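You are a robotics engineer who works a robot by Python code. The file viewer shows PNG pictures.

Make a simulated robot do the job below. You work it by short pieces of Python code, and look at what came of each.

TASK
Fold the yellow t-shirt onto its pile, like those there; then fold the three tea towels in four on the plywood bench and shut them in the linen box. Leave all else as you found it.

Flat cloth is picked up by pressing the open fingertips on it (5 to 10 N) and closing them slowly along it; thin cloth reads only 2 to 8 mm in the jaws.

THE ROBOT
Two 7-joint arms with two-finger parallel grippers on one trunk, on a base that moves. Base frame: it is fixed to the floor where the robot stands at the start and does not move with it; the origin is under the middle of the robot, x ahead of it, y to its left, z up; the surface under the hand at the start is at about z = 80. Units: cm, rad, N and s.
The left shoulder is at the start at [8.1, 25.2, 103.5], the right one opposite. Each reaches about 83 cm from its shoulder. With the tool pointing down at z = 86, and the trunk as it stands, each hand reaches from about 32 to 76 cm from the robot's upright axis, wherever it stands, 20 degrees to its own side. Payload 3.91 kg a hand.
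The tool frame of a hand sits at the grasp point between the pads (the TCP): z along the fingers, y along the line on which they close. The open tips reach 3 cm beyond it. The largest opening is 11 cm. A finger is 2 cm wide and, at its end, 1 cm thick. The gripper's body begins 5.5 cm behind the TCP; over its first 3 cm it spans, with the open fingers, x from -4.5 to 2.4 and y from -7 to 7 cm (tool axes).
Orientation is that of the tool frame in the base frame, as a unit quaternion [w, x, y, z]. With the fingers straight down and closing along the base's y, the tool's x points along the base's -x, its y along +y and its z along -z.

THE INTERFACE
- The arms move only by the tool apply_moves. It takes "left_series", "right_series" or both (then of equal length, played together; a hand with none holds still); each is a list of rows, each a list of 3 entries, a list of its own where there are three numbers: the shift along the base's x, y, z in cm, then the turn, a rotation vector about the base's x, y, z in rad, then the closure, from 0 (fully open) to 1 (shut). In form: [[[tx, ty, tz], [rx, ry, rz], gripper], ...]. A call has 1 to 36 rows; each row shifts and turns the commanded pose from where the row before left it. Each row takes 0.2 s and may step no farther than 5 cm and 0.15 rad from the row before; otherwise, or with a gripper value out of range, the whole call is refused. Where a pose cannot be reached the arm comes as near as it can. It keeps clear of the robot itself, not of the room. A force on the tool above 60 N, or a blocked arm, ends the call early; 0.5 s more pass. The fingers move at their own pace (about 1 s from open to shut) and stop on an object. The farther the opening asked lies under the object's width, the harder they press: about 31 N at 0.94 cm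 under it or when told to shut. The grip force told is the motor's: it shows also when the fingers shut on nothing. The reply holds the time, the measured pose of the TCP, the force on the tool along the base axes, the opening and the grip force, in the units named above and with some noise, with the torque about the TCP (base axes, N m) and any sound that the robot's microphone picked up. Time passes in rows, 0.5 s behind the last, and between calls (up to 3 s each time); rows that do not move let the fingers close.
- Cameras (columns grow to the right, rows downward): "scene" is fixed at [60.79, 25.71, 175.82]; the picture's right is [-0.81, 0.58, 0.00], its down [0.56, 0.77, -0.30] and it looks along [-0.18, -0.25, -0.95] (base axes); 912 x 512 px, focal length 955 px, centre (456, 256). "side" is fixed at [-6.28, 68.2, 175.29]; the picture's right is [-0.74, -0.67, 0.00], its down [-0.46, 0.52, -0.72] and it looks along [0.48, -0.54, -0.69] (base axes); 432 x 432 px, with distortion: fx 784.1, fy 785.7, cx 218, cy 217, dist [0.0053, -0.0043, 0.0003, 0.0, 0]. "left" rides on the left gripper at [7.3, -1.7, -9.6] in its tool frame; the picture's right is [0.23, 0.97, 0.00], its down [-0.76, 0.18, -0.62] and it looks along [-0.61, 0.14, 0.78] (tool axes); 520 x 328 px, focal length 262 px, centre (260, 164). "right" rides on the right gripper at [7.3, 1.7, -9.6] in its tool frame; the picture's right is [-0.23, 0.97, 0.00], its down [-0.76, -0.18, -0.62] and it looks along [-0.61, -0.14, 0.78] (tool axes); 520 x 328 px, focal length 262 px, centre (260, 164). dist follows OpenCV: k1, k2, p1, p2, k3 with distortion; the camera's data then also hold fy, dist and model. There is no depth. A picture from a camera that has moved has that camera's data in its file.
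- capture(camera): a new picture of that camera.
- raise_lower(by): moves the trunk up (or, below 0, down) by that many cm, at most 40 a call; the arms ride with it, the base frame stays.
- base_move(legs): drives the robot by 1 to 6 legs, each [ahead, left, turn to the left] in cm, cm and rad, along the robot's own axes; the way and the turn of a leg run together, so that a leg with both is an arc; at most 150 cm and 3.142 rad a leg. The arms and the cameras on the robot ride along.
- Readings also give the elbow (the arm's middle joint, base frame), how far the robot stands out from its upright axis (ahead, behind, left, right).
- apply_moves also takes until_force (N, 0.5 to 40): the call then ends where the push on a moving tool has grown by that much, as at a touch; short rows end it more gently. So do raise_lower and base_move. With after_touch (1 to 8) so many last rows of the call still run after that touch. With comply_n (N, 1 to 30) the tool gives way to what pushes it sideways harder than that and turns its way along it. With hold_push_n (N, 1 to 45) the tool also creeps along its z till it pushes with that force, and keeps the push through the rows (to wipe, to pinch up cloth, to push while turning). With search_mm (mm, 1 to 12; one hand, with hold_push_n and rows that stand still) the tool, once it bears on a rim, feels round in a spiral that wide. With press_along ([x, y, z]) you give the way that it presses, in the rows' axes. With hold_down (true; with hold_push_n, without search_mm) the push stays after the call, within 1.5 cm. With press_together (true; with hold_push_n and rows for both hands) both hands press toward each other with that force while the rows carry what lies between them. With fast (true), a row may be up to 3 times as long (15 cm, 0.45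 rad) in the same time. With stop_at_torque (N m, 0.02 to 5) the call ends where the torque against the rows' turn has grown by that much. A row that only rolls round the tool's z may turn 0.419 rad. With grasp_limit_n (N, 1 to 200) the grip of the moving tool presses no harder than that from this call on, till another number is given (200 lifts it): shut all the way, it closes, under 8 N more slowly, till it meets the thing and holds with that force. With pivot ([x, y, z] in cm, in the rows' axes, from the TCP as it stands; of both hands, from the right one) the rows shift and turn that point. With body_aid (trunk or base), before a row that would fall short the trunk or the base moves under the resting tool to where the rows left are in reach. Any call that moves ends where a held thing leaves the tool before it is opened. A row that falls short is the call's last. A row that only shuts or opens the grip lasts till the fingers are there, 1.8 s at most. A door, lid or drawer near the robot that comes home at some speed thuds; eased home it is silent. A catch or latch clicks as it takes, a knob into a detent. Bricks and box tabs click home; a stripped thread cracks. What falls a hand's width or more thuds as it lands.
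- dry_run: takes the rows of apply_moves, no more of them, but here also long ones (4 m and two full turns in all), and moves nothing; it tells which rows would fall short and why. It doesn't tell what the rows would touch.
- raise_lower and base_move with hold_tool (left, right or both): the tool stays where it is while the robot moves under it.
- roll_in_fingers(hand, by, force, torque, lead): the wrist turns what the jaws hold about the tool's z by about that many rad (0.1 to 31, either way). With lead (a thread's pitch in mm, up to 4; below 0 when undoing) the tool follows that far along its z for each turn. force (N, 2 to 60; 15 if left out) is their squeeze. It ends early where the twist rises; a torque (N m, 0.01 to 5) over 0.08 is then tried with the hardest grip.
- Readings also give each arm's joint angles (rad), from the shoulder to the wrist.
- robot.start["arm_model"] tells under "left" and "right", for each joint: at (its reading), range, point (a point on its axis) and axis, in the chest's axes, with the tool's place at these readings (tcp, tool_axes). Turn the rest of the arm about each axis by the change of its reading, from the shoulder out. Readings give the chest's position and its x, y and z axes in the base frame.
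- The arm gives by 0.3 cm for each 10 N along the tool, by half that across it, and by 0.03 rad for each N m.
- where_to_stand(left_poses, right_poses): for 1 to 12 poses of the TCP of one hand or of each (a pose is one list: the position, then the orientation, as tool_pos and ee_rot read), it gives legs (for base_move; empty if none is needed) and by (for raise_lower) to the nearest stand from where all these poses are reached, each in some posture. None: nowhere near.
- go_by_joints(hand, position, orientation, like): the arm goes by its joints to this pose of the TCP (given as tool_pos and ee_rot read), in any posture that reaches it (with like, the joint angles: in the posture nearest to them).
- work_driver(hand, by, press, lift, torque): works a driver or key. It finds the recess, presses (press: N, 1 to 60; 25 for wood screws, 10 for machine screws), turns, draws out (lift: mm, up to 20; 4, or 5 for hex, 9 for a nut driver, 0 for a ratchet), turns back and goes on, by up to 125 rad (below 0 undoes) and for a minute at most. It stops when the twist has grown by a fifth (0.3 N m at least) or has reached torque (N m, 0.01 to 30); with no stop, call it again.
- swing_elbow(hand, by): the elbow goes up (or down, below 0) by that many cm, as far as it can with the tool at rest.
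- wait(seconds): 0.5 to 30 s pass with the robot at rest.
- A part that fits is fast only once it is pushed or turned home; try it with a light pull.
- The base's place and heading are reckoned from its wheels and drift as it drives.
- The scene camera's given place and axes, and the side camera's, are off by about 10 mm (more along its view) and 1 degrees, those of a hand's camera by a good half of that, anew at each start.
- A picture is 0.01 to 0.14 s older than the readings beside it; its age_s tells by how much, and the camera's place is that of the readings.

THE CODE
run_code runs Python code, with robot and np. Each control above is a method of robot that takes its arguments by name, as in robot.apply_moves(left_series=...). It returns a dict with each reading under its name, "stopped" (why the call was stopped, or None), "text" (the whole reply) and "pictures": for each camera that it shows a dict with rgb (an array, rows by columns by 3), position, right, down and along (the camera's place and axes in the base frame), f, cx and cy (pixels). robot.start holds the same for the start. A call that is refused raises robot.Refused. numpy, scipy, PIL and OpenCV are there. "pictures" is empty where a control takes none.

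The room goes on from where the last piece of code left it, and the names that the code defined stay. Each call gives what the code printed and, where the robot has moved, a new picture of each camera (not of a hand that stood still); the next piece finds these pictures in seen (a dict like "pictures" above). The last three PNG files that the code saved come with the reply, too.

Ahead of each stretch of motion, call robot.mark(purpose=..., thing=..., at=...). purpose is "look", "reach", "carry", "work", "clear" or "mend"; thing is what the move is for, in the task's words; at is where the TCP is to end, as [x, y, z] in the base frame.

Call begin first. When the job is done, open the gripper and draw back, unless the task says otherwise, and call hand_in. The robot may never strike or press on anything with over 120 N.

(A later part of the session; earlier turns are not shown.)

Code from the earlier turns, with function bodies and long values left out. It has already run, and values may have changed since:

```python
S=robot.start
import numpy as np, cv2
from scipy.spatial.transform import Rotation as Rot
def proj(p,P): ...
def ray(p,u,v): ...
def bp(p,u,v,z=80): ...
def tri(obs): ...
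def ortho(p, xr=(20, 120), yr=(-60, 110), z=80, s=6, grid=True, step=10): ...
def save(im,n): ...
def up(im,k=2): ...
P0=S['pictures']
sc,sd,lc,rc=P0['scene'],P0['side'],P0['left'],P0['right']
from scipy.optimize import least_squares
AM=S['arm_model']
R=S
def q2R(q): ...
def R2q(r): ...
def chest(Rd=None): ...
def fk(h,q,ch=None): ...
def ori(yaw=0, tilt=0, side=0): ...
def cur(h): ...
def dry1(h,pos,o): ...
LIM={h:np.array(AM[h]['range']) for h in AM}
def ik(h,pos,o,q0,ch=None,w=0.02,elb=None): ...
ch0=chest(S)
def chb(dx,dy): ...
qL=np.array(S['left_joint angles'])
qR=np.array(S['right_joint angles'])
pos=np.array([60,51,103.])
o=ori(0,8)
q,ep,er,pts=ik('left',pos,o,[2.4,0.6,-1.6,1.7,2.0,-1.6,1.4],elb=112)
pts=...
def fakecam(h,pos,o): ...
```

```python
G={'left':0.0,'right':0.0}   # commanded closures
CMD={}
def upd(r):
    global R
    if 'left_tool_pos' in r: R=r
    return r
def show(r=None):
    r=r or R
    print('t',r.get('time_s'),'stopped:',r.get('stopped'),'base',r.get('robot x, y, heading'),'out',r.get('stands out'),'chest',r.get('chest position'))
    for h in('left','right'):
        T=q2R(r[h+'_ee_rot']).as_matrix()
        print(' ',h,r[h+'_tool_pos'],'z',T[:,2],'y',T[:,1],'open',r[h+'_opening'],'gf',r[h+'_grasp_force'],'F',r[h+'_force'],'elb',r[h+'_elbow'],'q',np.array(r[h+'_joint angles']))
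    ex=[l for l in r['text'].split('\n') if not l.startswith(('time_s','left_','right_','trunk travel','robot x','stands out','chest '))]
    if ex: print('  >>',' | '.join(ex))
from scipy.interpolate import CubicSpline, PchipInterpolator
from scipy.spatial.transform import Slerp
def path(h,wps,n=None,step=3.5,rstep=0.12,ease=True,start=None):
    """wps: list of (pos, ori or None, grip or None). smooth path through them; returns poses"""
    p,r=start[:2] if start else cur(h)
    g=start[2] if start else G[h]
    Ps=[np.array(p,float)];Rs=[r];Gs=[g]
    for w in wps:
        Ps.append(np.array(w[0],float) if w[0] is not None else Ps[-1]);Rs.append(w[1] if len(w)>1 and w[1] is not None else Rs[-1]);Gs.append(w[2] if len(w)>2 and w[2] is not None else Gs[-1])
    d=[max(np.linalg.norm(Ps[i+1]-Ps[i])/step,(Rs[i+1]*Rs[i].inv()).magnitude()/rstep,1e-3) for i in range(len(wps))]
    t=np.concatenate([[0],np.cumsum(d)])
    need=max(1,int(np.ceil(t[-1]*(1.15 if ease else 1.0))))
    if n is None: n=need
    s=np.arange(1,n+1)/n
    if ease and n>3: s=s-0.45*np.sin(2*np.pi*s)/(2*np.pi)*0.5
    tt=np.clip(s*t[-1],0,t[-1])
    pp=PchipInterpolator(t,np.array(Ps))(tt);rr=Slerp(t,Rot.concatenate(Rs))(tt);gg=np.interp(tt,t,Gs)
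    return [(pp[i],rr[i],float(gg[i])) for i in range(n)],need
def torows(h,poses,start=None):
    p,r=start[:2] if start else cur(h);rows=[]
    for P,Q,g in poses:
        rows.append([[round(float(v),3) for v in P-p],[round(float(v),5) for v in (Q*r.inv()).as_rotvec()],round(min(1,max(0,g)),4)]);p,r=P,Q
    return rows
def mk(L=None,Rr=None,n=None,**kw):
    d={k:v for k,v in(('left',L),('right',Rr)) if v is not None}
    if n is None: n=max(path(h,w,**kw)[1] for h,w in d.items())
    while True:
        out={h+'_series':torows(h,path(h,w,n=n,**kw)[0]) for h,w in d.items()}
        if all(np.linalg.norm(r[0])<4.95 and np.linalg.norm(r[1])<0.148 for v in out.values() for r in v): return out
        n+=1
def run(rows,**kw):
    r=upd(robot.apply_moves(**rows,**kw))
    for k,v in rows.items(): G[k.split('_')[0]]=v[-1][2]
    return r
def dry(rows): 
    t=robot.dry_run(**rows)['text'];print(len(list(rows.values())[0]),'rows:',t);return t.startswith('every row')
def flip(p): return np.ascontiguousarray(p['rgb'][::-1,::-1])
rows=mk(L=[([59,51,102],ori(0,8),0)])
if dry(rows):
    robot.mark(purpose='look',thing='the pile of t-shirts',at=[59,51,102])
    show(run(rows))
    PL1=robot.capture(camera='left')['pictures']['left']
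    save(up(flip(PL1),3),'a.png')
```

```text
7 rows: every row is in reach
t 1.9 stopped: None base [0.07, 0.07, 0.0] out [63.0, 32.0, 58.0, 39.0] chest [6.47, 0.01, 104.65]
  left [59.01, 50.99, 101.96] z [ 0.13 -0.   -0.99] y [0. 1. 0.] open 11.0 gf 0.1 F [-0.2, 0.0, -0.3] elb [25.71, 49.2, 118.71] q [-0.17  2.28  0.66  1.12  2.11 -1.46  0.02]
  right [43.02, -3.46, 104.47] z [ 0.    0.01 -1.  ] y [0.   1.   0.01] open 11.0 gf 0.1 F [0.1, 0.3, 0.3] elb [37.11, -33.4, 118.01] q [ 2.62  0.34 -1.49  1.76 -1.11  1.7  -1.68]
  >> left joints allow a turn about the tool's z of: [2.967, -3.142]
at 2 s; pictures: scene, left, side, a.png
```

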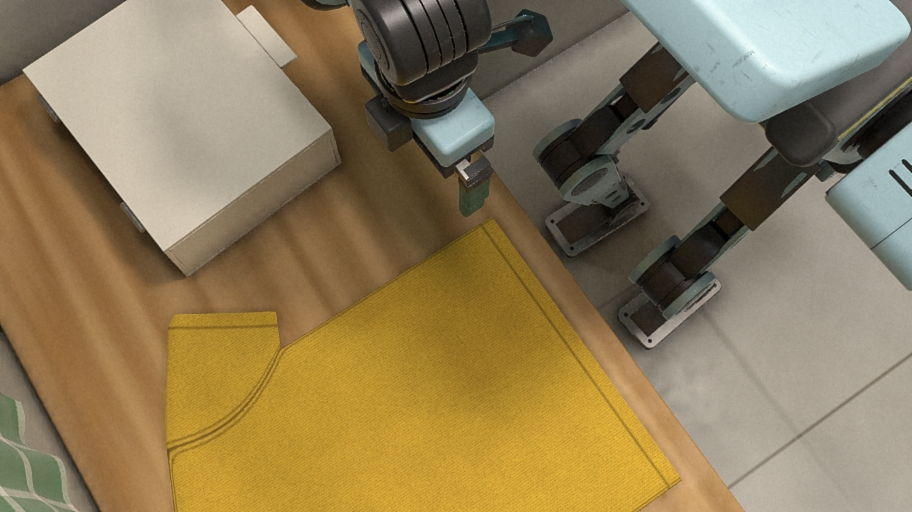

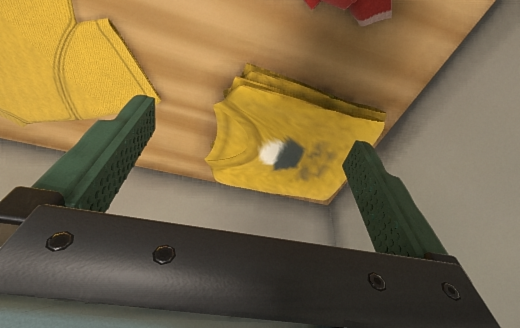

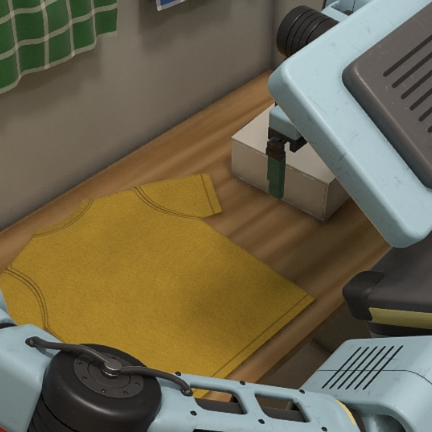

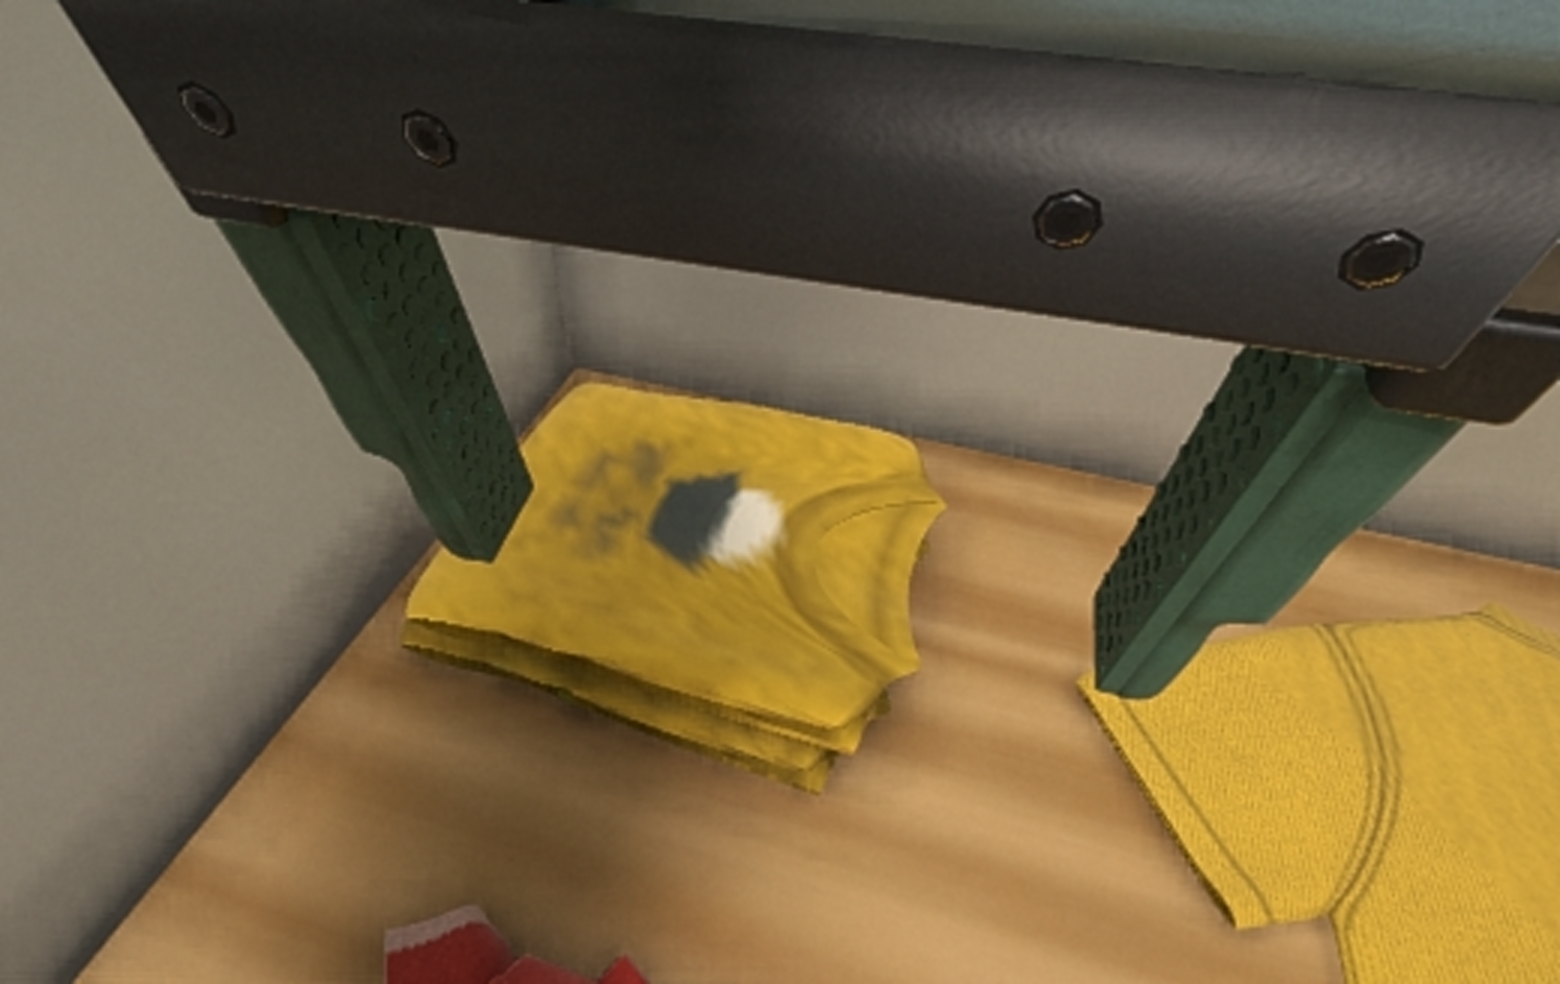

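```python
def fl(u,v,k=3): return 519-(u-1)/k,327-(v-1)/k
print('collar near tip',tri([(lc,*fl(715,348)),(PL1,*fl(918,672))]))
print('top near right corner',tri([(lc,*fl(643,381)),(PL1,*fl(838,727))]))
print('bottom near right corner',tri([(lc,*fl(634,438)),(PL1,*fl(820,793))]))
print('white',tri([(lc,*fl(555,278)),(PL1,*fl(712,550))]))
print('sleeve L low',tri([(lc,*fl(925,513)),(PL1,*fl(1237,927))]))
print('sleeve L up',tri([(lc,*fl(853,372)),(PL1,*fl(1078,682))]))
print('armpit L',tri([(lc,*fl(1002,508)),(PL1,*fl(1333,915))]))
save(ortho(PL1,xr=(55,95),yr=(20,80),z=83,s=16,step=5),'a.png')
sc=seen['scene'];sd=seen['side']
save(ortho(sd,xr=(30,95),yr=(-25,50),z=79.7,s=12,step=5),'b.png')
save(ortho(sc,xr=(30,95),yr=(-25,50),z=79.7,s=12,step=5),'c.png')
```

```text
collar near tip (array([70.15, 46.74, 82.43]), [0.28, 0.28])
top near right corner (array([66.67, 49.59, 82.69]), [0.25, 0.25])
bottom near right corner (array([65.08, 49.89, 80.03]), [0.17, 0.17])
white (array([73.4 , 56.9 , 83.35]), [0.1, 0.1])
sleeve L low (array([63.82, 34.19, 79.68]), [0.12, 0.12])
sleeve L up (array([73.17, 39.38, 79.59]), [0.11, 0.11])
armpit L (array([65.21, 30.44, 79.4 ]), [0.12, 0.12])
at 2 s; pictures: a.png, b.png, c.png
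```

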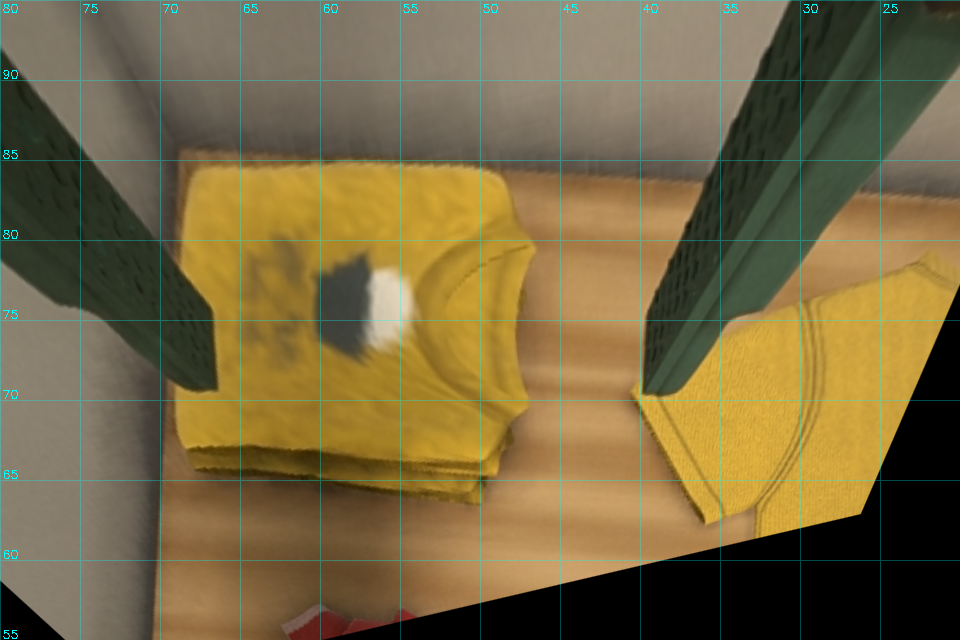

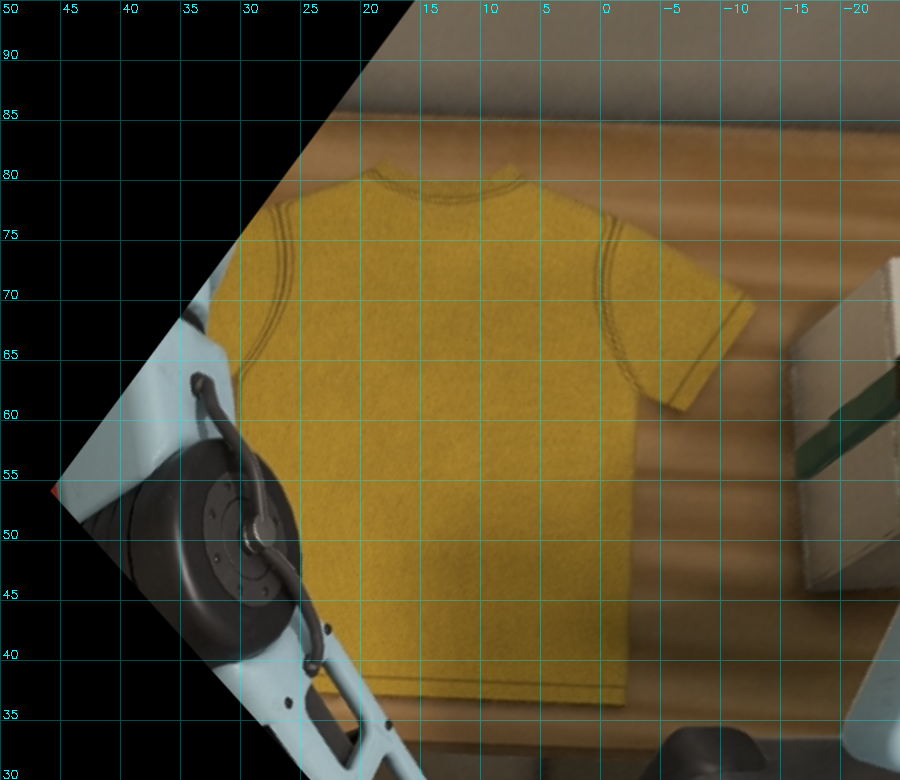

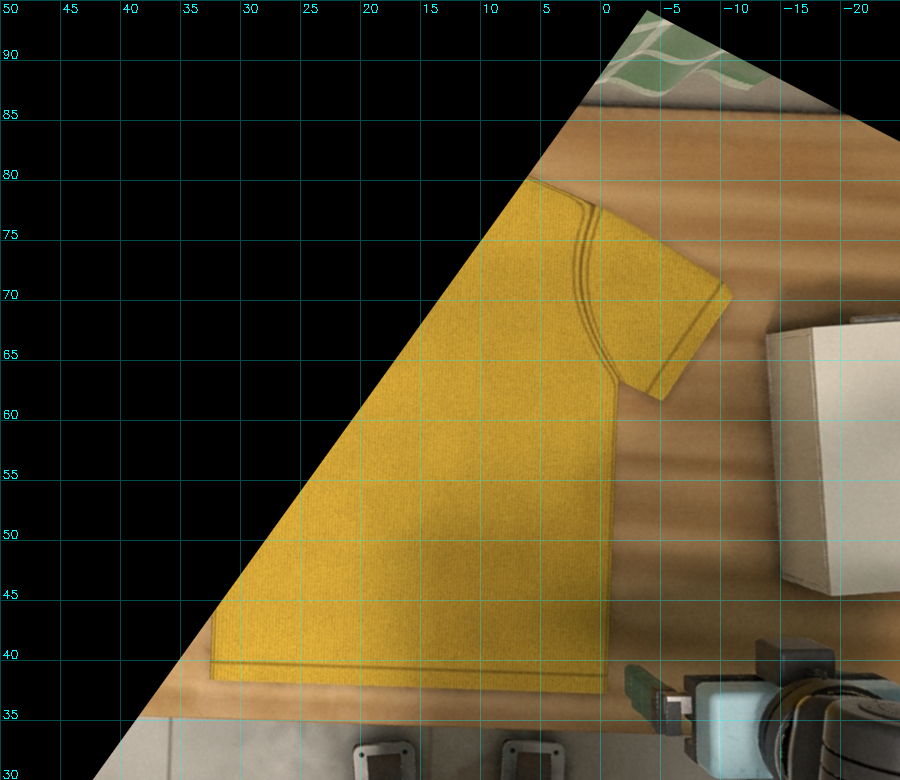

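```python
def chain(h,poses,q0,ch,elb=None,verbose=True):
    q=np.array(q0,float);out=[]
    for pos,o in poses:
        q,ep,er,pts=ik(h,np.array(pos,float),o,q,ch,w=0.3 if elb is None else 0.02,elb=elb);out.append(q)
        if verbose: print(h,np.array(pos),q,'err',round(ep,2),round(er,3),'elb',pts[3],'wr',pts[5])
    return out
seedL=[2.4,0.6,-1.8,1.5,1.8,-1.4,-0.7]
for bx in (8,12):
    ch=chb(bx,14);print('base',bx)
    chain('left',[([71,38,83],ori(-90,0,-20)),([71,23,96],ori(-90,0,15)),([71,7,83],ori(-90,0,50)),([40,-1,83],ori(-90,0,20)),([40,14,83],ori(-90,0,-40)),([79,21,83],ori(0,15)),([40,22,83],ori(0,25))],seedL,ch,elb=110)
    chain('right',[([40,32,83],ori(-90,0,-20)),([40,16,83],ori(-90,0,50)),([69,-9,83],ori(-90,0,10)),([70,21,83],ori(-90,0,-40))],qR+[0,0,0,0,0,0,1.5],ch,elb=110)
qnow=np.array(R['left_joint angles'])
pos=np.array([61,25,99.]);o=ori(-90,0,-10)
q,ep,er,pts=ik('left',pos,o,seedL,elb=113);print(q,ep,er,pts[3]);qpre=q
for s in np.linspace(0,1,11):
    p,T,pts=fk('left',qnow+(q-qnow)*s);print(round(s,1),p,T[:,2],pts[3],pts[5])
```

```text
base 8
left [71 38 83] [ 2.45  0.61 -2.19  1.26  2.29 -1.08 -1.2 ] err 0.0 0.0 elb [ 44.03  56.41 109.99] wr [ 70.99  44.49 100.85]
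left [71 23 96] [ 2.36  0.09 -1.57  0.94  1.54 -1.89 -0.75] err 0.0 0.0 elb [ 48.9   39.19 110.02] wr [ 70.99  18.09 114.35]
left [71  7 83] [ 2.04 -0.38 -1.58  0.64  0.92 -1.98 -0.73] err 5.61 0.251 elb [ 45.69  24.04 100.02] wr [64.21 -0.53 97.73]
left [40 -1 83] [ 2.1  -0.38 -1.6   1.47  1.61 -1.86  0.29] err 0.67 0.03 elb [ 45.83  24.04 101.57] wr [ 40.23  -6.3  101.05]
left [40 14 83] [ 2.43  0.54 -2.07  2.44  1.06 -0.52  0.57] err 0.0 0.0 elb [ 45.42  53.93 109.99] wr [40.   26.21 97.55]
left [79 21 83] [ 2.42 -0.02 -2.35  0.85  2.15 -1.01  0.7 ] err 0.0 0.0 elb [ 48.79  36.44 109.97] wr [ 74.08  21.01 101.34]
left [40 22 83] [ 2.39  0.27 -1.87  2.49  1.23 -1.54  2.26] err 1.42 0.064 elb [ 48.32  45.31 110.06] wr [ 33.6   20.   100.31]
right [40 32 83] [ 2.09 -0.38 -1.58  1.45 -1.56  1.81  0.28] err 2.24 0.103 elb [ 45.81   3.98 101.31] wr [ 40.72  34.43 101.42]
right [40 16 83] [ 2.43  0.5  -2.17  2.42 -2.58  0.34  0.99] err 0.0 0.0 elb [ 45.85 -25.03 109.97] wr [40.01  1.44 95.21]
right [69 -9 83] [ 2.44  0.62 -2.09  1.4  -1.12  1.16 -0.95] err 0.0 0.0 elb [ 44.01 -28.43 109.99] wr [ 69.   -12.3  101.71]
right [70 21 83] [ 2.07 -0.38 -1.58  0.61 -2.07  1.91 -0.69] err 4.01 0.182 elb [ 45.78   3.98 100.95] wr [65.08 28.01 99.13]
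base 12
left [71 38 83] [ 2.47  0.74 -2.14  1.49  2.16 -1.05 -1.07] err 0.0 0.0 elb [ 45.73  59.68 109.99] wr [ 70.99  44.5  100.85]
left [71 23 96] [ 2.35  0.19 -1.54  1.21  1.58 -1.92 -0.58] err 0.0 0.0 elb [ 52.73  42.58 110.02] wr [ 71.    18.09 114.35]
left [71  7 83] [ 2.11 -0.38 -1.75  0.72  1.19 -1.99 -0.6 ] err 4.19 0.209 elb [ 49.85  24.09 101.5 ] wr [66.4  -1.64 97.47]
left [40 -1 83] [ 2.07 -0.38 -1.59  1.59  1.62 -1.85  0.42] err 1.18 0.054 elb [ 49.78  24.04 100.88] wr [ 40.67  -5.44 101.15]
left [40 14 83] [ 2.42  0.48 -2.07  2.49  0.98 -0.55  0.7 ] err 0.99 0.041 elb [ 50.15  52.3  110.13] wr [41.57 25.5  97.45]
left [79 21 83] [ 2.4   0.15 -2.1   1.15  1.78 -1.08  0.95] err 0.0 0.0 elb [ 52.82  41.63 109.99] wr [ 74.08  21.01 101.34]
left [40 22 83] [ 2.38  0.12 -1.84  2.49  1.33 -1.6   2.4 ] err 2.73 0.126 elb [ 52.86  40.48 110.08] wr [ 34.59  17.65 100.21]
right [40 32 83] [ 2.08 -0.38 -1.58  1.56 -1.53  1.79  0.39] err 2.71 0.125 elb [ 49.78   3.98 100.98] wr [ 41.43  33.69 101.45]
right [40 16 83] [ 2.44  0.44 -2.19  2.49 -2.76  0.41  1.2 ] err 0.74 0.029 elb [ 50.54 -23.27 110.3 ] wr [41.15  1.84 95.  ]
right [69 -9 83] [ 2.46  0.72 -2.07  1.6  -1.21  1.16 -0.83] err 0.0 0.0 elb [ 46.07 -31.23 109.99] wr [ 69.   -12.3  101.71]
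right [70 21 83] [ 2.08 -0.38 -1.61  0.69 -1.99  1.99 -0.59] err 2.71 0.122 elb [ 49.78   3.98 100.92] wr [67.03 29.49 98.76]
[ 2.52  0.66 -1.75  1.29  1.97 -1.6  -0.95] 8.39969440369947e-06 6.578905034380198e-07 [ 34.5   43.41 113.  ]
0.0 [ 59.    50.98 101.93] [ 0.13 -0.   -0.99] [ 25.74  49.26 118.65] [ 56.48  51.   120.76]
0.1 [ 52.29  60.66 103.66] [ 0.18 -0.   -0.98] [ 19.2   52.98 118.47] [ 48.81  60.75 122.33]
0.2 [ 45.99  66.69 101.2 ] [ 0.22 -0.08 -0.97] [ 13.86  55.83 115.61] [ 41.86  68.16 119.68]
0.3 [42.31 68.64 95.81] [ 0.24 -0.2  -0.95] [ 10.77  57.69 110.91] [ 37.7   72.48 113.83]
0.4 [42.23 66.61 89.68] [ 0.25 -0.35 -0.9 ] [ 10.47  58.48 105.58] [ 37.52  73.28 106.83]
0.5 [45.32 61.24 85.02] [ 0.22 -0.49 -0.84] [ 12.93  58.18 100.95] [ 41.2   70.56 101.05]
0.6 [50.12 53.58 83.22] [ 0.15 -0.59 -0.8 ] [17.53 56.83 98.2 ] [47.36 64.71 98.36]
0.7 [54.91 44.91 84.51] [ 0.05 -0.61 -0.79] [23.2  54.53 98.08] [53.96 56.51 99.51]
0.8 [58.45 36.55 88.16] [-0.03 -0.55 -0.84] [ 28.68  51.42 100.81] [ 59.04  46.97 104.03]
0.9 [60.37 29.65 93.2 ] [-0.06 -0.4  -0.92] [ 32.75  47.66 106.05] [ 61.44  37.22 110.59]
1.0 [61. 25. 99.] [ 0.   -0.17 -0.98] [ 34.5   43.41 113.  ] [ 60.99  28.3  117.7 ]
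at 2 s; pictures: none, as the robot has not moved
```

```python
from scipy.optimize import minimize
posE=np.array([58,23,98.]);oE=ori(-62,0,0)
qE,ep,er,pts=ik('left',posE,oE,seedL,elb=110);print(qE,ep,pts[3])
def trace(qs,n=8):
    out=[]
    for a,b in zip(qs[:-1],qs[1:]):
        for s in np.linspace(0,1,n+1)[1:]:
            out.append(fk('left',a+(b-a)*s))
    return out
def cost(qm):
    tr=trace([qnow,qm,qE]);P=np.array([fk('left',qnow)[0]]+[t[0] for t in tr]);W=np.array([t[2][5] for t in tr]);Z=np.array([t[1][:,2] for t in tr])
    return np.sum(np.diff(P,axis=0)**2)+3*np.sum(np.maximum(0,W[:,1]-57)**2)+3*np.sum(np.maximum(0,97-P[:,2])**2)+100*np.sum((Z[:,2]+1))
s=minimize(cost,(qnow+qE)/2+[0,0,0,0.6,0,0,0],bounds=[(a+0.1,b-0.1) for a,b in LIM['left']]);qm=s.x;print(qm,s.fun)
for p,T,pts in trace([qnow,qm,qE]): print(p,T[:,2],pts[3],pts[5])
```

```text
[ 2.39  0.65 -1.51  1.46  1.73 -1.78 -0.25] 1.1314787215330473e-05 [ 35.62  43.07 110.01]
[ 1.24  1.44 -0.    2.27  1.68 -1.91 -0.11] 259.3499453738591
[ 54.28  53.06 103.44] [ 0.12  0.01 -0.99] [ 21.39  51.66 119.06] [ 52.05  52.9  122.3 ]
[ 49.9   54.05 103.83] [ 0.11  0.   -0.99] [ 17.36  53.75 118.27] [ 47.9   53.97 122.71]
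[ 46.17  53.93 103.4 ] [ 0.1  -0.01 -0.99] [ 13.99  55.48 116.42] [ 44.25  54.09 122.29]
[ 43.25  52.77 102.53] [ 0.11 -0.02 -0.99] [ 11.54  56.84 113.77] [ 41.21  53.17 121.41]
[ 41.14  50.7  101.6 ] [ 0.13 -0.03 -0.99] [ 10.2   57.8  110.63] [ 38.71  51.23 120.43]
[ 39.72  47.89 100.92] [ 0.17 -0.03 -0.99] [ 10.06  58.35 107.35] [ 36.55  48.38 119.64]
[ 38.78  44.57 100.69] [ 0.23 -0.01 -0.97] [ 11.1   58.48 104.31] [ 34.42  44.8  119.18]
[ 38.05  40.96 101.  ] [ 0.32  0.01 -0.95] [ 13.18  58.2  101.85] [ 32.    40.76 119.  ]
[40.82 39.68 99.52] [ 0.27 -0.11 -0.96] [16.01 57.48 99.91] [ 35.74  41.79 117.7 ]
[43.72 37.62 98.28] [ 0.21 -0.21 -0.96] [19.28 56.35 98.78] [ 39.77  41.51 116.45]
[46.59 34.94 97.35] [ 0.14 -0.26 -0.95] [22.76 54.84 98.57] [ 43.86  39.95 115.46]
[49.27 31.91 96.74] [ 0.08 -0.28 -0.96] [26.22 52.98 99.28] [ 47.73  37.29 114.89]
[51.7  28.86 96.45] [ 0.03 -0.26 -0.96] [ 29.43  50.82 100.9 ] [ 51.16  33.86 114.76]
[53.9  26.15 96.48] [-0.01 -0.21 -0.98] [ 32.17  48.41 103.32] [ 54.01  30.05 115.07]
[55.97 24.11 96.93] [-0.02 -0.12 -0.99] [ 34.28  45.81 106.41] [ 56.27  26.31 115.8 ]
[58. 23. 98.] [ 0.  0. -1.] [ 35.62  43.07 110.01] [ 58.    23.   116.99]
at 2 s; pictures: none, as the robot has not moved
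```

```python
pm,Tm,_=fk('left',qm)
robot.mark(purpose='reach',thing="the yellow t-shirt's left sleeve",at=[68,37,98])
r=upd(robot.go_by_joints(hand='left',position=[float(v) for v in pm],orientation=R2q(Rot.from_matrix(Tm)),like=[float(v) for v in qm]));show()
qq=np.array(R['left_joint angles'])
if np.abs(qq-qm).max()<0.35:
    r=upd(robot.go_by_joints(hand='left',position=[float(v) for v in posE],orientation=R2q(oE),like=[float(v) for v in qE]));show()
    if R['left_joint angles'][1]<1.0:
        r=upd(robot.base_move(legs=[[10,14,0]]));show()
```

```text
t 5.6 stopped: None base [0.07, 0.07, 0.0] out [48.0, 32.0, 66.0, 39.0] chest [6.47, 0.01, 104.68]
  left [38.1, 40.93, 100.99] z [ 0.32  0.01 -0.95] y [0.71 0.66 0.25] open 11.0 gf 0.1 F [0.3, 0.1, 0.0] elb [12.49, 58.31, 102.81] q [ 1.25  1.48 -0.04  2.27  1.69 -1.87 -0.11]
  right [43.03, -3.46, 104.47] z [ 0.    0.01 -1.  ] y [0.   1.   0.01] open 11.0 gf 0.1 F [-0.2, 0.4, -0.1] elb [37.11, -33.4, 118.01] q [ 2.62  0.34 -1.49  1.76 -1.11  1.7  -1.68]
t 9.2 stopped: None base [0.07, 0.07, 0.0] out [65.0, 32.0, 50.0, 39.0] chest [6.46, -0.01, 104.72]
  left [58.01, 22.98, 97.99] z [ 0. -0. -1.] y [0.88 0.47 0.  ] open 11.0 gf 0.0 F [0.1, 0.2, -0.1] elb [35.31, 43.21, 110.99] q [ 2.43  0.66 -1.58  1.47  1.76 -1.74 -0.26]
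  right [43.03, -3.46, 104.45] z [ 0.    0.01 -1.  ] y [0.   1.   0.01] open 11.0 gf 0.1 F [-0.1, 0.3, 0.0] elb [37.01, -33.4, 118.21] q [ 2.62  0.34 -1.5   1.76 -1.1   1.69 -1.68]
t 11.4 stopped: None base [10.46, 13.54, 0.004] out [65.0, 32.0, 50.0, 39.0] chest [16.62, 13.95, 104.74]
  left [68.13, 36.98, 97.97] z [ 0. -0. -1.] y [0.88 0.47 0.  ] open 11.0 gf 0.1 F [0.2, 0.0, -0.1] elb [45.39, 57.09, 110.99] q [ 2.43  0.66 -1.58  1.47  1.76 -1.74 -0.26]
  right [53.2, 10.5, 104.46] z [ 0.    0.01 -1.  ] y [-0.    1.    0.01] open 11.0 gf 0.0 F [-0.2, 0.7, -0.2] elb [47.21, -19.49, 118.2] q [ 2.62  0.34 -1.5   1.76 -1.1   1.69 -1.68]
at 11 s; pictures: scene, right, left, side
```

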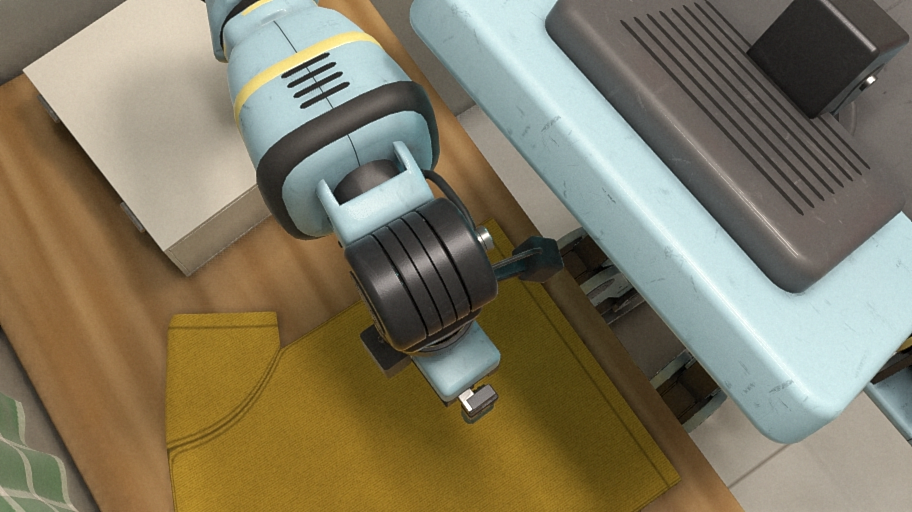

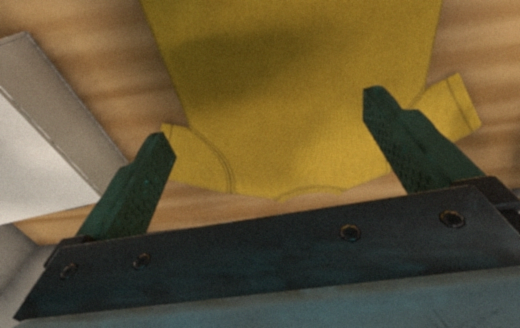

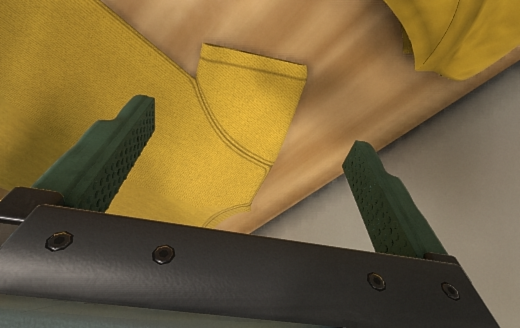

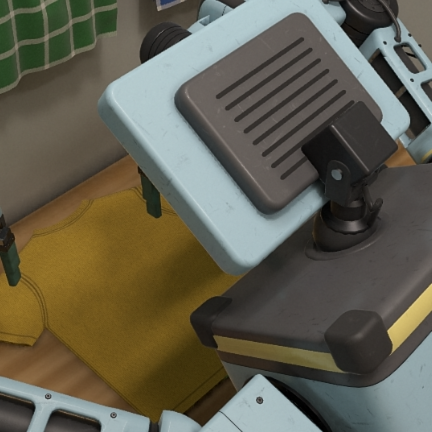

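```python
P1=dict(seen)
def tipsproj(h,p,Rd=None,op=None):
    Rd=Rd or R
    pos=np.array(Rd[h+'_tool_pos']);T=q2R(Rd[h+'_ee_rot']).as_matrix();o=(op if op is not None else Rd[h+'_opening'])/2
    pts=[pos+T@np.array([x,sg*(o+y),3]) for sg in(1,-1) for x,y in((1,0),(-1,0),(-1,1),(1,1))]
    return proj(p,pts)[0]
def drawtips(h,p,k=3,Rd=None,im=None):
    im=up(p['rgb'],k) if im is None else im
    uv=tipsproj(h,p,Rd)
    for j in(0,4):
        cv2.polylines(im,[np.round((uv[j:j+4]+0.5)*k-0.5).astype(np.int32)],True,(255,0,0),1)
    return im
save(drawtips('left',P1['left']),'a.png');save(drawtips('right',P1['right']),'b.png')
a=ortho(P1['left'],xr=(45,90),yr=(10,55),z=79.7,s=14,step=5);b=ortho(P1['right'],xr=(45,90),yr=(-20,45),z=79.7,s=14,step=5)
save(np.hstack([a,b]),'c.png')
```

```text
at 11 s; pictures: a.png, b.png, c.png
```

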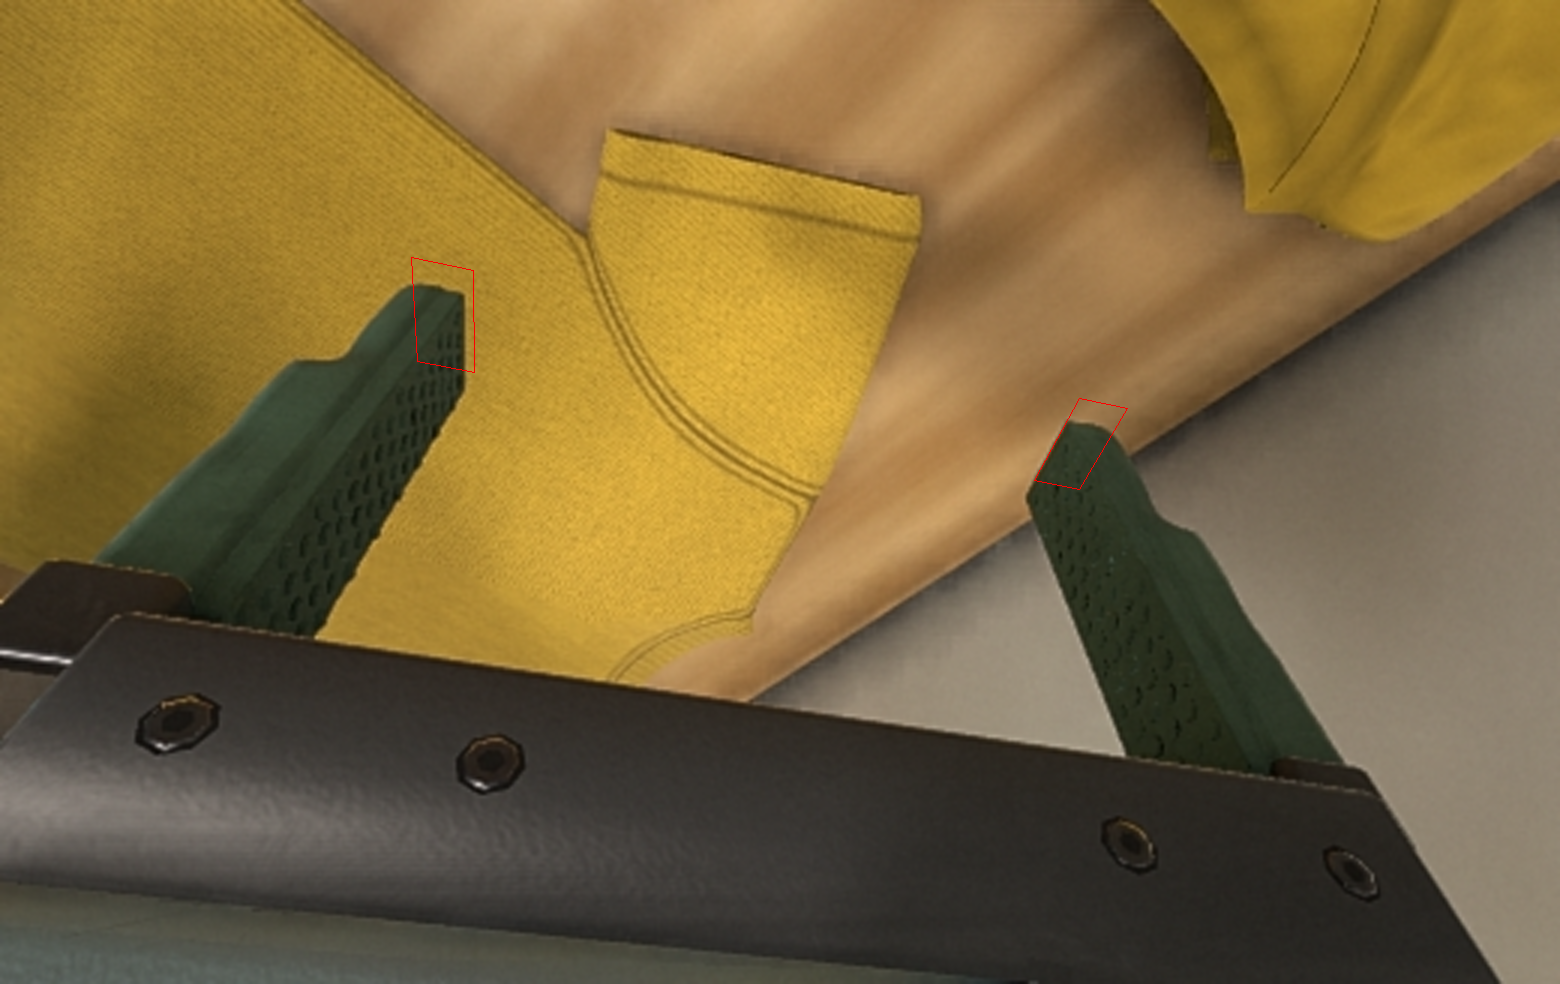

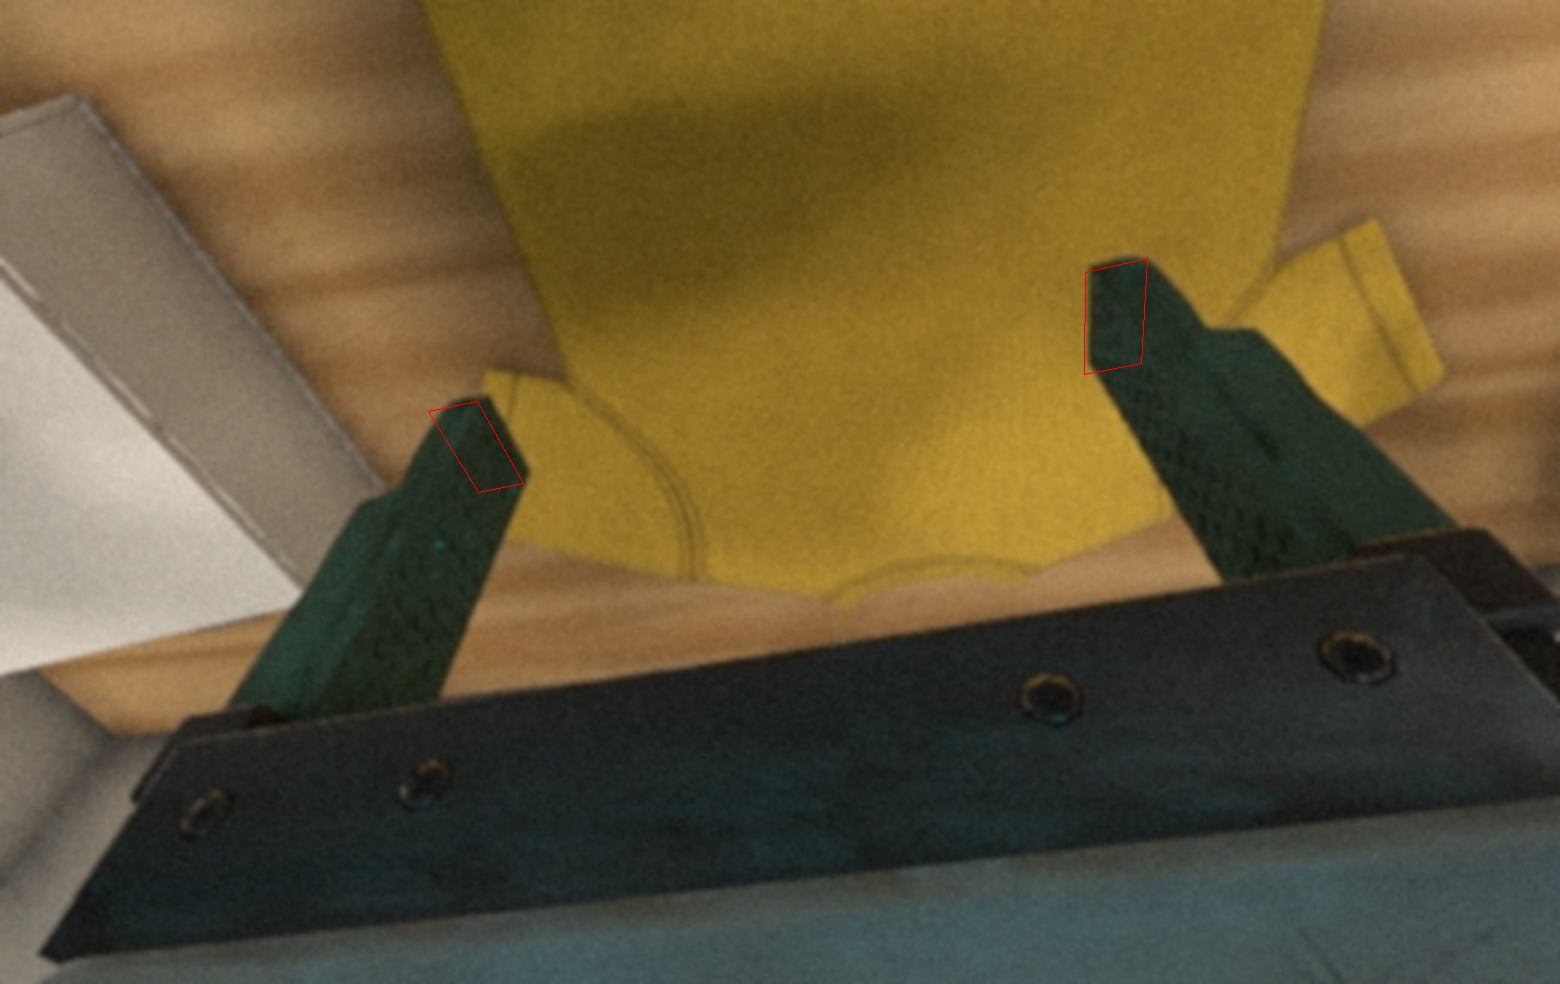

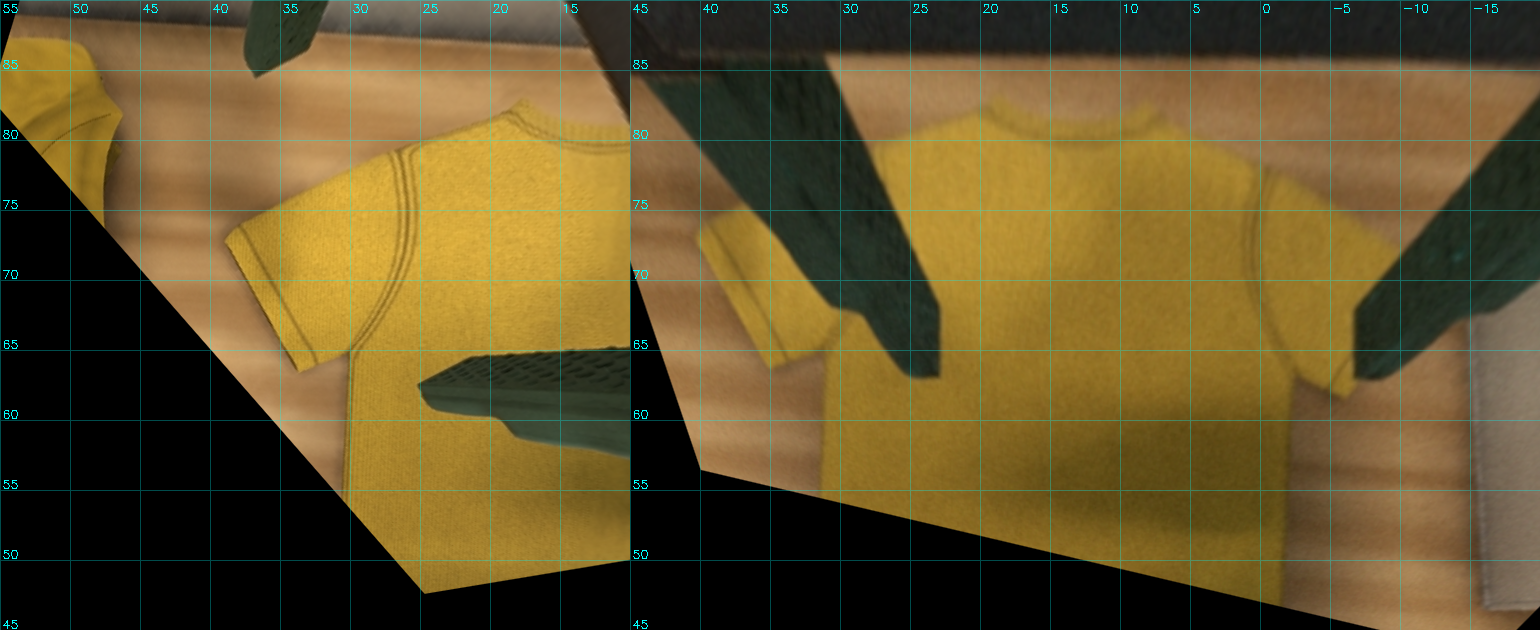

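```python
def u3(u,v,k=3): return ((u-(k-1)/2)/k,(v-(k-1)/2)/k)
R1=R
OBS=[]  # (camname, picid, pic, pointname, u, v)
def add(cam,pid,pic,d,f=lambda u,v:(u,v)):
    for k,(u,v) in d.items(): OBS.append((cam,pid,pic,k,*f(u,v)))
add('left','L0',P0['left'],dict(sLlow=(925,513),sLup=(853,372),apL=(1002,508),shL=(1075,331),pile1=(715,348)),fl)
add('left','L0b',PL1,dict(sLlow=(1237,927),sLup=(1078,682),apL=(1333,915),shL=(1322,624),nL=(1493,604),pile1=(918,672)),fl)
add('left','L1',P1['left'],dict(sLlow=(609,128),sLup=(921,196),apL=(588,232),shL=(819,496),nL=(751,632),pile1=(1247,211)),u3)
add('right','R0',P0['right'],dict(sRlow=(752,506),sRup=(817,379),apR=(682,497),bFLb=(1041,724),bFLt=(1098,628),bBLb=(877,410)),fl)
add('right','R1',P1['right'],dict(sRlow=(486,369),apR=(570,378),sLlow=(1377,218),sLup=(1445,381),shR=(695,580),nR=(843,606),nL=(1030,578),bFLb=(80,95)),u3)
add('scene','sc',P0['scene'],dict(hR=(494,219),hL=(681,481),sRlow=(276,312),sRup=(173,315),apR=(281,348),shR=(167,446),bFLt=(331,127),bFLb=(341,162),bBLt=(163,251),bBLb=(188,276)))
add('side','sd',P0['side'],dict(hR=(946,901),sRlow=(664,636),sRup=(626,521),apR=(606,657),bFLt=(983,552),bFLb=(974,661),bBLt=(696,412),bBLb=(695,523),shR=(403,562)),u3)
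add('side','sd',P0['side'],dict(nR=(89,198),nL=(34,234),sLlow=(32,345),apL=(46,328)))
TIP={'left':[((464.5,339),-1),((1047.5,459),1)],'right':[((1090,313),1),((508.5,433),-1)]}
CAL={c:np.zeros(6) for c in('scene','side','left','right')}
def corr(p,c,extra=None):
    A=np.array([p['right'],p['down'],p['along']],float).T
    U,_,Vt=np.linalg.svd(A);A=U@Vt
    pos=np.array(p['position'],float)+A@c[:3];A=A@Rot.from_rotvec(c[3:]).as_matrix()
    if extra is not None: pos=pos+extra[:3];A=Rot.from_rotvec(extra[3:]).as_matrix()@A
    q=dict(p);q.update(position=pos,right=A[:,0],down=A[:,1],along=A[:,2]);return q
names=sorted({o[3] for o in OBS});pids=['L0','L0b','L1','R0','R1'];cams=list(CAL)
X0=[]
for nme in names:
    ob=[(o[2],o[4],o[5]) for o in OBS if o[3]==nme]
    X0.append(tri(ob)[0] if len(ob)>1 else bp(*ob[0],79.8))
def unpack(x): return dict(zip(cams,x[:24].reshape(4,6))),dict(zip(pids,x[24:54].reshape(5,6))),x[54:57],x[57],dict(zip(names,x[58:].reshape(-1,3)))
def res(x):
    C,E,b0,zb,X=unpack(x);r=[]
    for cam,pid,pic,k,u,v in OBS:
        e=E.get(pid);Xk=X[k]
        if pid in('L0','L0b','R0'): Xk=Xk+np.array([b0[0]-b0[2]*Xk[1],b0[1]+b0[2]*Xk[0],0])
        r+=list((proj(corr(pic,C[cam],e),Xk)[0]-[u,v])/1.0)
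    for h in TIP:
        pos=np.array(R1[h+'_tool_pos']);T=q2R(R1[h+'_ee_rot']).as_matrix()
        for uv,sg in TIP[h]: r+=list((proj(corr(P1[h],C[h]),[pos+T@np.array([xx,sg*5.5,2.95]) for xx in(-.9,.9)])[0].mean(0)-u3(*uv))/1.5)
    for c in cams:
        s=1 if c in('scene','side') else 0.55
        r+=list(C[c][:3]/(0.7*s))+list(C[c][3:]/(0.012*s))
    for p in pids: r+=list(E[p][:3]/0.2)+list(E[p][3:]/0.004)
    r+=list(b0/[0.4,0.4,0.005])+[(zb-80)/0.5]
    for k in names:
        if k[0] in'sanh': r.append((X[k][2]-zb-0.25)/0.1)
        elif k in('bFLb','bBLb'): r.append((X[k][2]-zb)/0.1)
    return np.array(r)
s=least_squares(res,np.concatenate([np.zeros(57),[79.8],np.ravel(X0)]),loss='soft_l1')
C,E,b0,zb,XP=unpack(s.x);CAL.update(C)
np.set_printoptions(precision=3)
print(C,E,b0,zb,sep='\n');np.set_printoptions(precision=2)
for k in XP: print(k,XP[k])
print(np.abs(s.fun[:2*len(OBS)]).max(),np.sqrt(np.mean(s.fun[:2*len(OBS)]**2)))
def cam(name,src=None): return corr((src or seen)[name],CAL[name])
def cap(name): return corr(robot.capture(camera=name)['pictures'][name],CAL[name])
```

```text
{'scene': array([ 0.177, -0.207, -0.211,  0.008, -0.005,  0.004]), 'side': array([-0.144, -0.404,  0.01 , -0.   , -0.008,  0.008]), 'left': array([ 0.176, -0.317, -0.018, -0.001, -0.001, -0.005]), 'right': array([-0.106,  0.224, -0.088,  0.001, -0.001, -0.003])}
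{'L0': array([ 0.132,  0.143, -0.016,  0.001, -0.002,  0.   ]), 'L0b': array([-0.037, -0.187,  0.149,  0.   , -0.001,  0.   ]), 'L1': array([ 0.011,  0.074, -0.11 ,  0.001,  0.003,  0.   ]), 'R0': array([-0.058,  0.025,  0.025,  0.001,  0.001,  0.001]), 'R1': array([-0.034, -0.07 , -0.089, -0.002,  0.001, -0.   ])}
[-0.071 -0.018 -0.   ]
80.06039709263135
apL [64.6  30.94 80.26]
apR [62.96 -2.48 80.27]
bBLb [ 66.84 -14.85  80.09]
bBLt [ 66.86 -14.7   88.92]
bFLb [ 46.57 -16.22  80.09]
bFLt [ 46.57 -15.97  89.03]
hL [38.49 31.7  80.31]
hR [37.01 -0.93 80.29]
nL [82.09 19.12 80.34]
nR [81.69  7.34 80.34]
pile1 [91.86 48.64 63.79]
sLlow [63.34 34.44 80.33]
sLup [72.44 39.55 80.31]
sRlow [61.41 -6.05 80.31]
sRup [ 70.2  -12.03  80.3 ]
shL [78.74 27.74 80.3 ]
shR [77.59 -0.65 80.3 ]
35.7344002954151 4.161170528445938
at 11 s; pictures: none, as the robot has not moved
```

```python
OBS=[o for o in OBS if not(o[1]=='L1' and o[3]=='pile1')]
X0=[]
for nme in names:
    ob=[(o[2],o[4],o[5]) for o in OBS if o[3]==nme]
    X0.append(tri(ob)[0] if len(ob)>1 else bp(*ob[0],79.8))
s=least_squares(res,np.concatenate([np.zeros(57),[79.8],np.ravel(X0)]),loss='soft_l1')
C,E,b0,zb,XP=unpack(s.x);CAL.update(C)
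np.set_printoptions(precision=3)
print(C,b0,zb,sep='\n');np.set_printoptions(precision=2)
for k in XP: print(k,XP[k])
print(np.abs(s.fun[:2*len(OBS)]).max(),np.sqrt(np.mean(s.fun[:2*len(OBS)]**2)))
O=(XP['hL']+XP['hR'])[:2]/2;top=(XP['nL']+XP['nR']+XP['shL']+XP['shR']+XP['sLup']+XP['sRup'])[:2]/6
U=(top-O)/np.linalg.norm(top-O);V=np.array([-U[1],U[0]])
def uv2(u,v,z=0): return np.array([*(O+u*U+v*V),z])
for k in XP: print(k,np.array([(XP[k][:2]-O)@U,(XP[k][:2]-O)@V]))
print(O,np.degrees(np.arctan2(U[1],U[0])))
save(ortho(corr(PL1,CAL['left'],E['L0b']),xr=(55,95),yr=(30,80),z=83.1,s=16,step=5),'a.png')
```

```text
{'scene': array([ 0.172, -0.194, -0.214,  0.007, -0.006,  0.003]), 'side': array([-0.159, -0.402, -0.015, -0.001, -0.008,  0.008]), 'left': array([ 0.132, -0.277, -0.015,  0.002,  0.002, -0.004]), 'right': array([-0.109,  0.227, -0.08 ,  0.001, -0.001, -0.004])}
[-0.141 -0.011 -0.   ]
80.01545774687123
apL [64.61 30.98 80.22]
apR [63.   -2.47 80.22]
bBLb [ 66.88 -14.84  80.04]
bBLt [ 66.91 -14.69  88.89]
bFLb [ 46.61 -16.22  80.05]
bFLt [ 46.61 -15.97  89.  ]
hL [38.5  31.71 80.27]
hR [37.04 -0.93 80.25]
nL [82.11 19.17 80.28]
nR [81.73  7.37 80.29]
pile1 [69.34 46.83 83.08]
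sLlow [63.36 34.48 80.3 ]
sLup [72.46 39.6  80.26]
sRlow [61.44 -6.04 80.27]
sRup [ 70.24 -12.02  80.26]
shL [78.76 27.77 80.24]
shR [77.64 -0.63 80.26]
2.3048921070506054 0.5974796436639961
apL [26.09 16.83]
apR [ 26.04 -16.66]
bBLb [ 30.5  -28.84]
bBLt [ 30.52 -28.68]
bFLb [ 10.31 -31.17]
bFLt [ 10.3  -30.91]
hL [-0.03 16.34]
hR [  0.03 -16.34]
nL [44.12  5.85]
nR [44.29 -5.95]
pile1 [30.06 32.88]
sLlow [24.67 20.26]
sLup [33.52 25.8 ]
sRlow [ 24.65 -20.3 ]
sRup [ 33.73 -25.86]
shL [40.37 14.29]
shR [ 40.57 -14.13]
[37.77 15.39] -2.687561402000549
at 11 s; pictures: a.png
```

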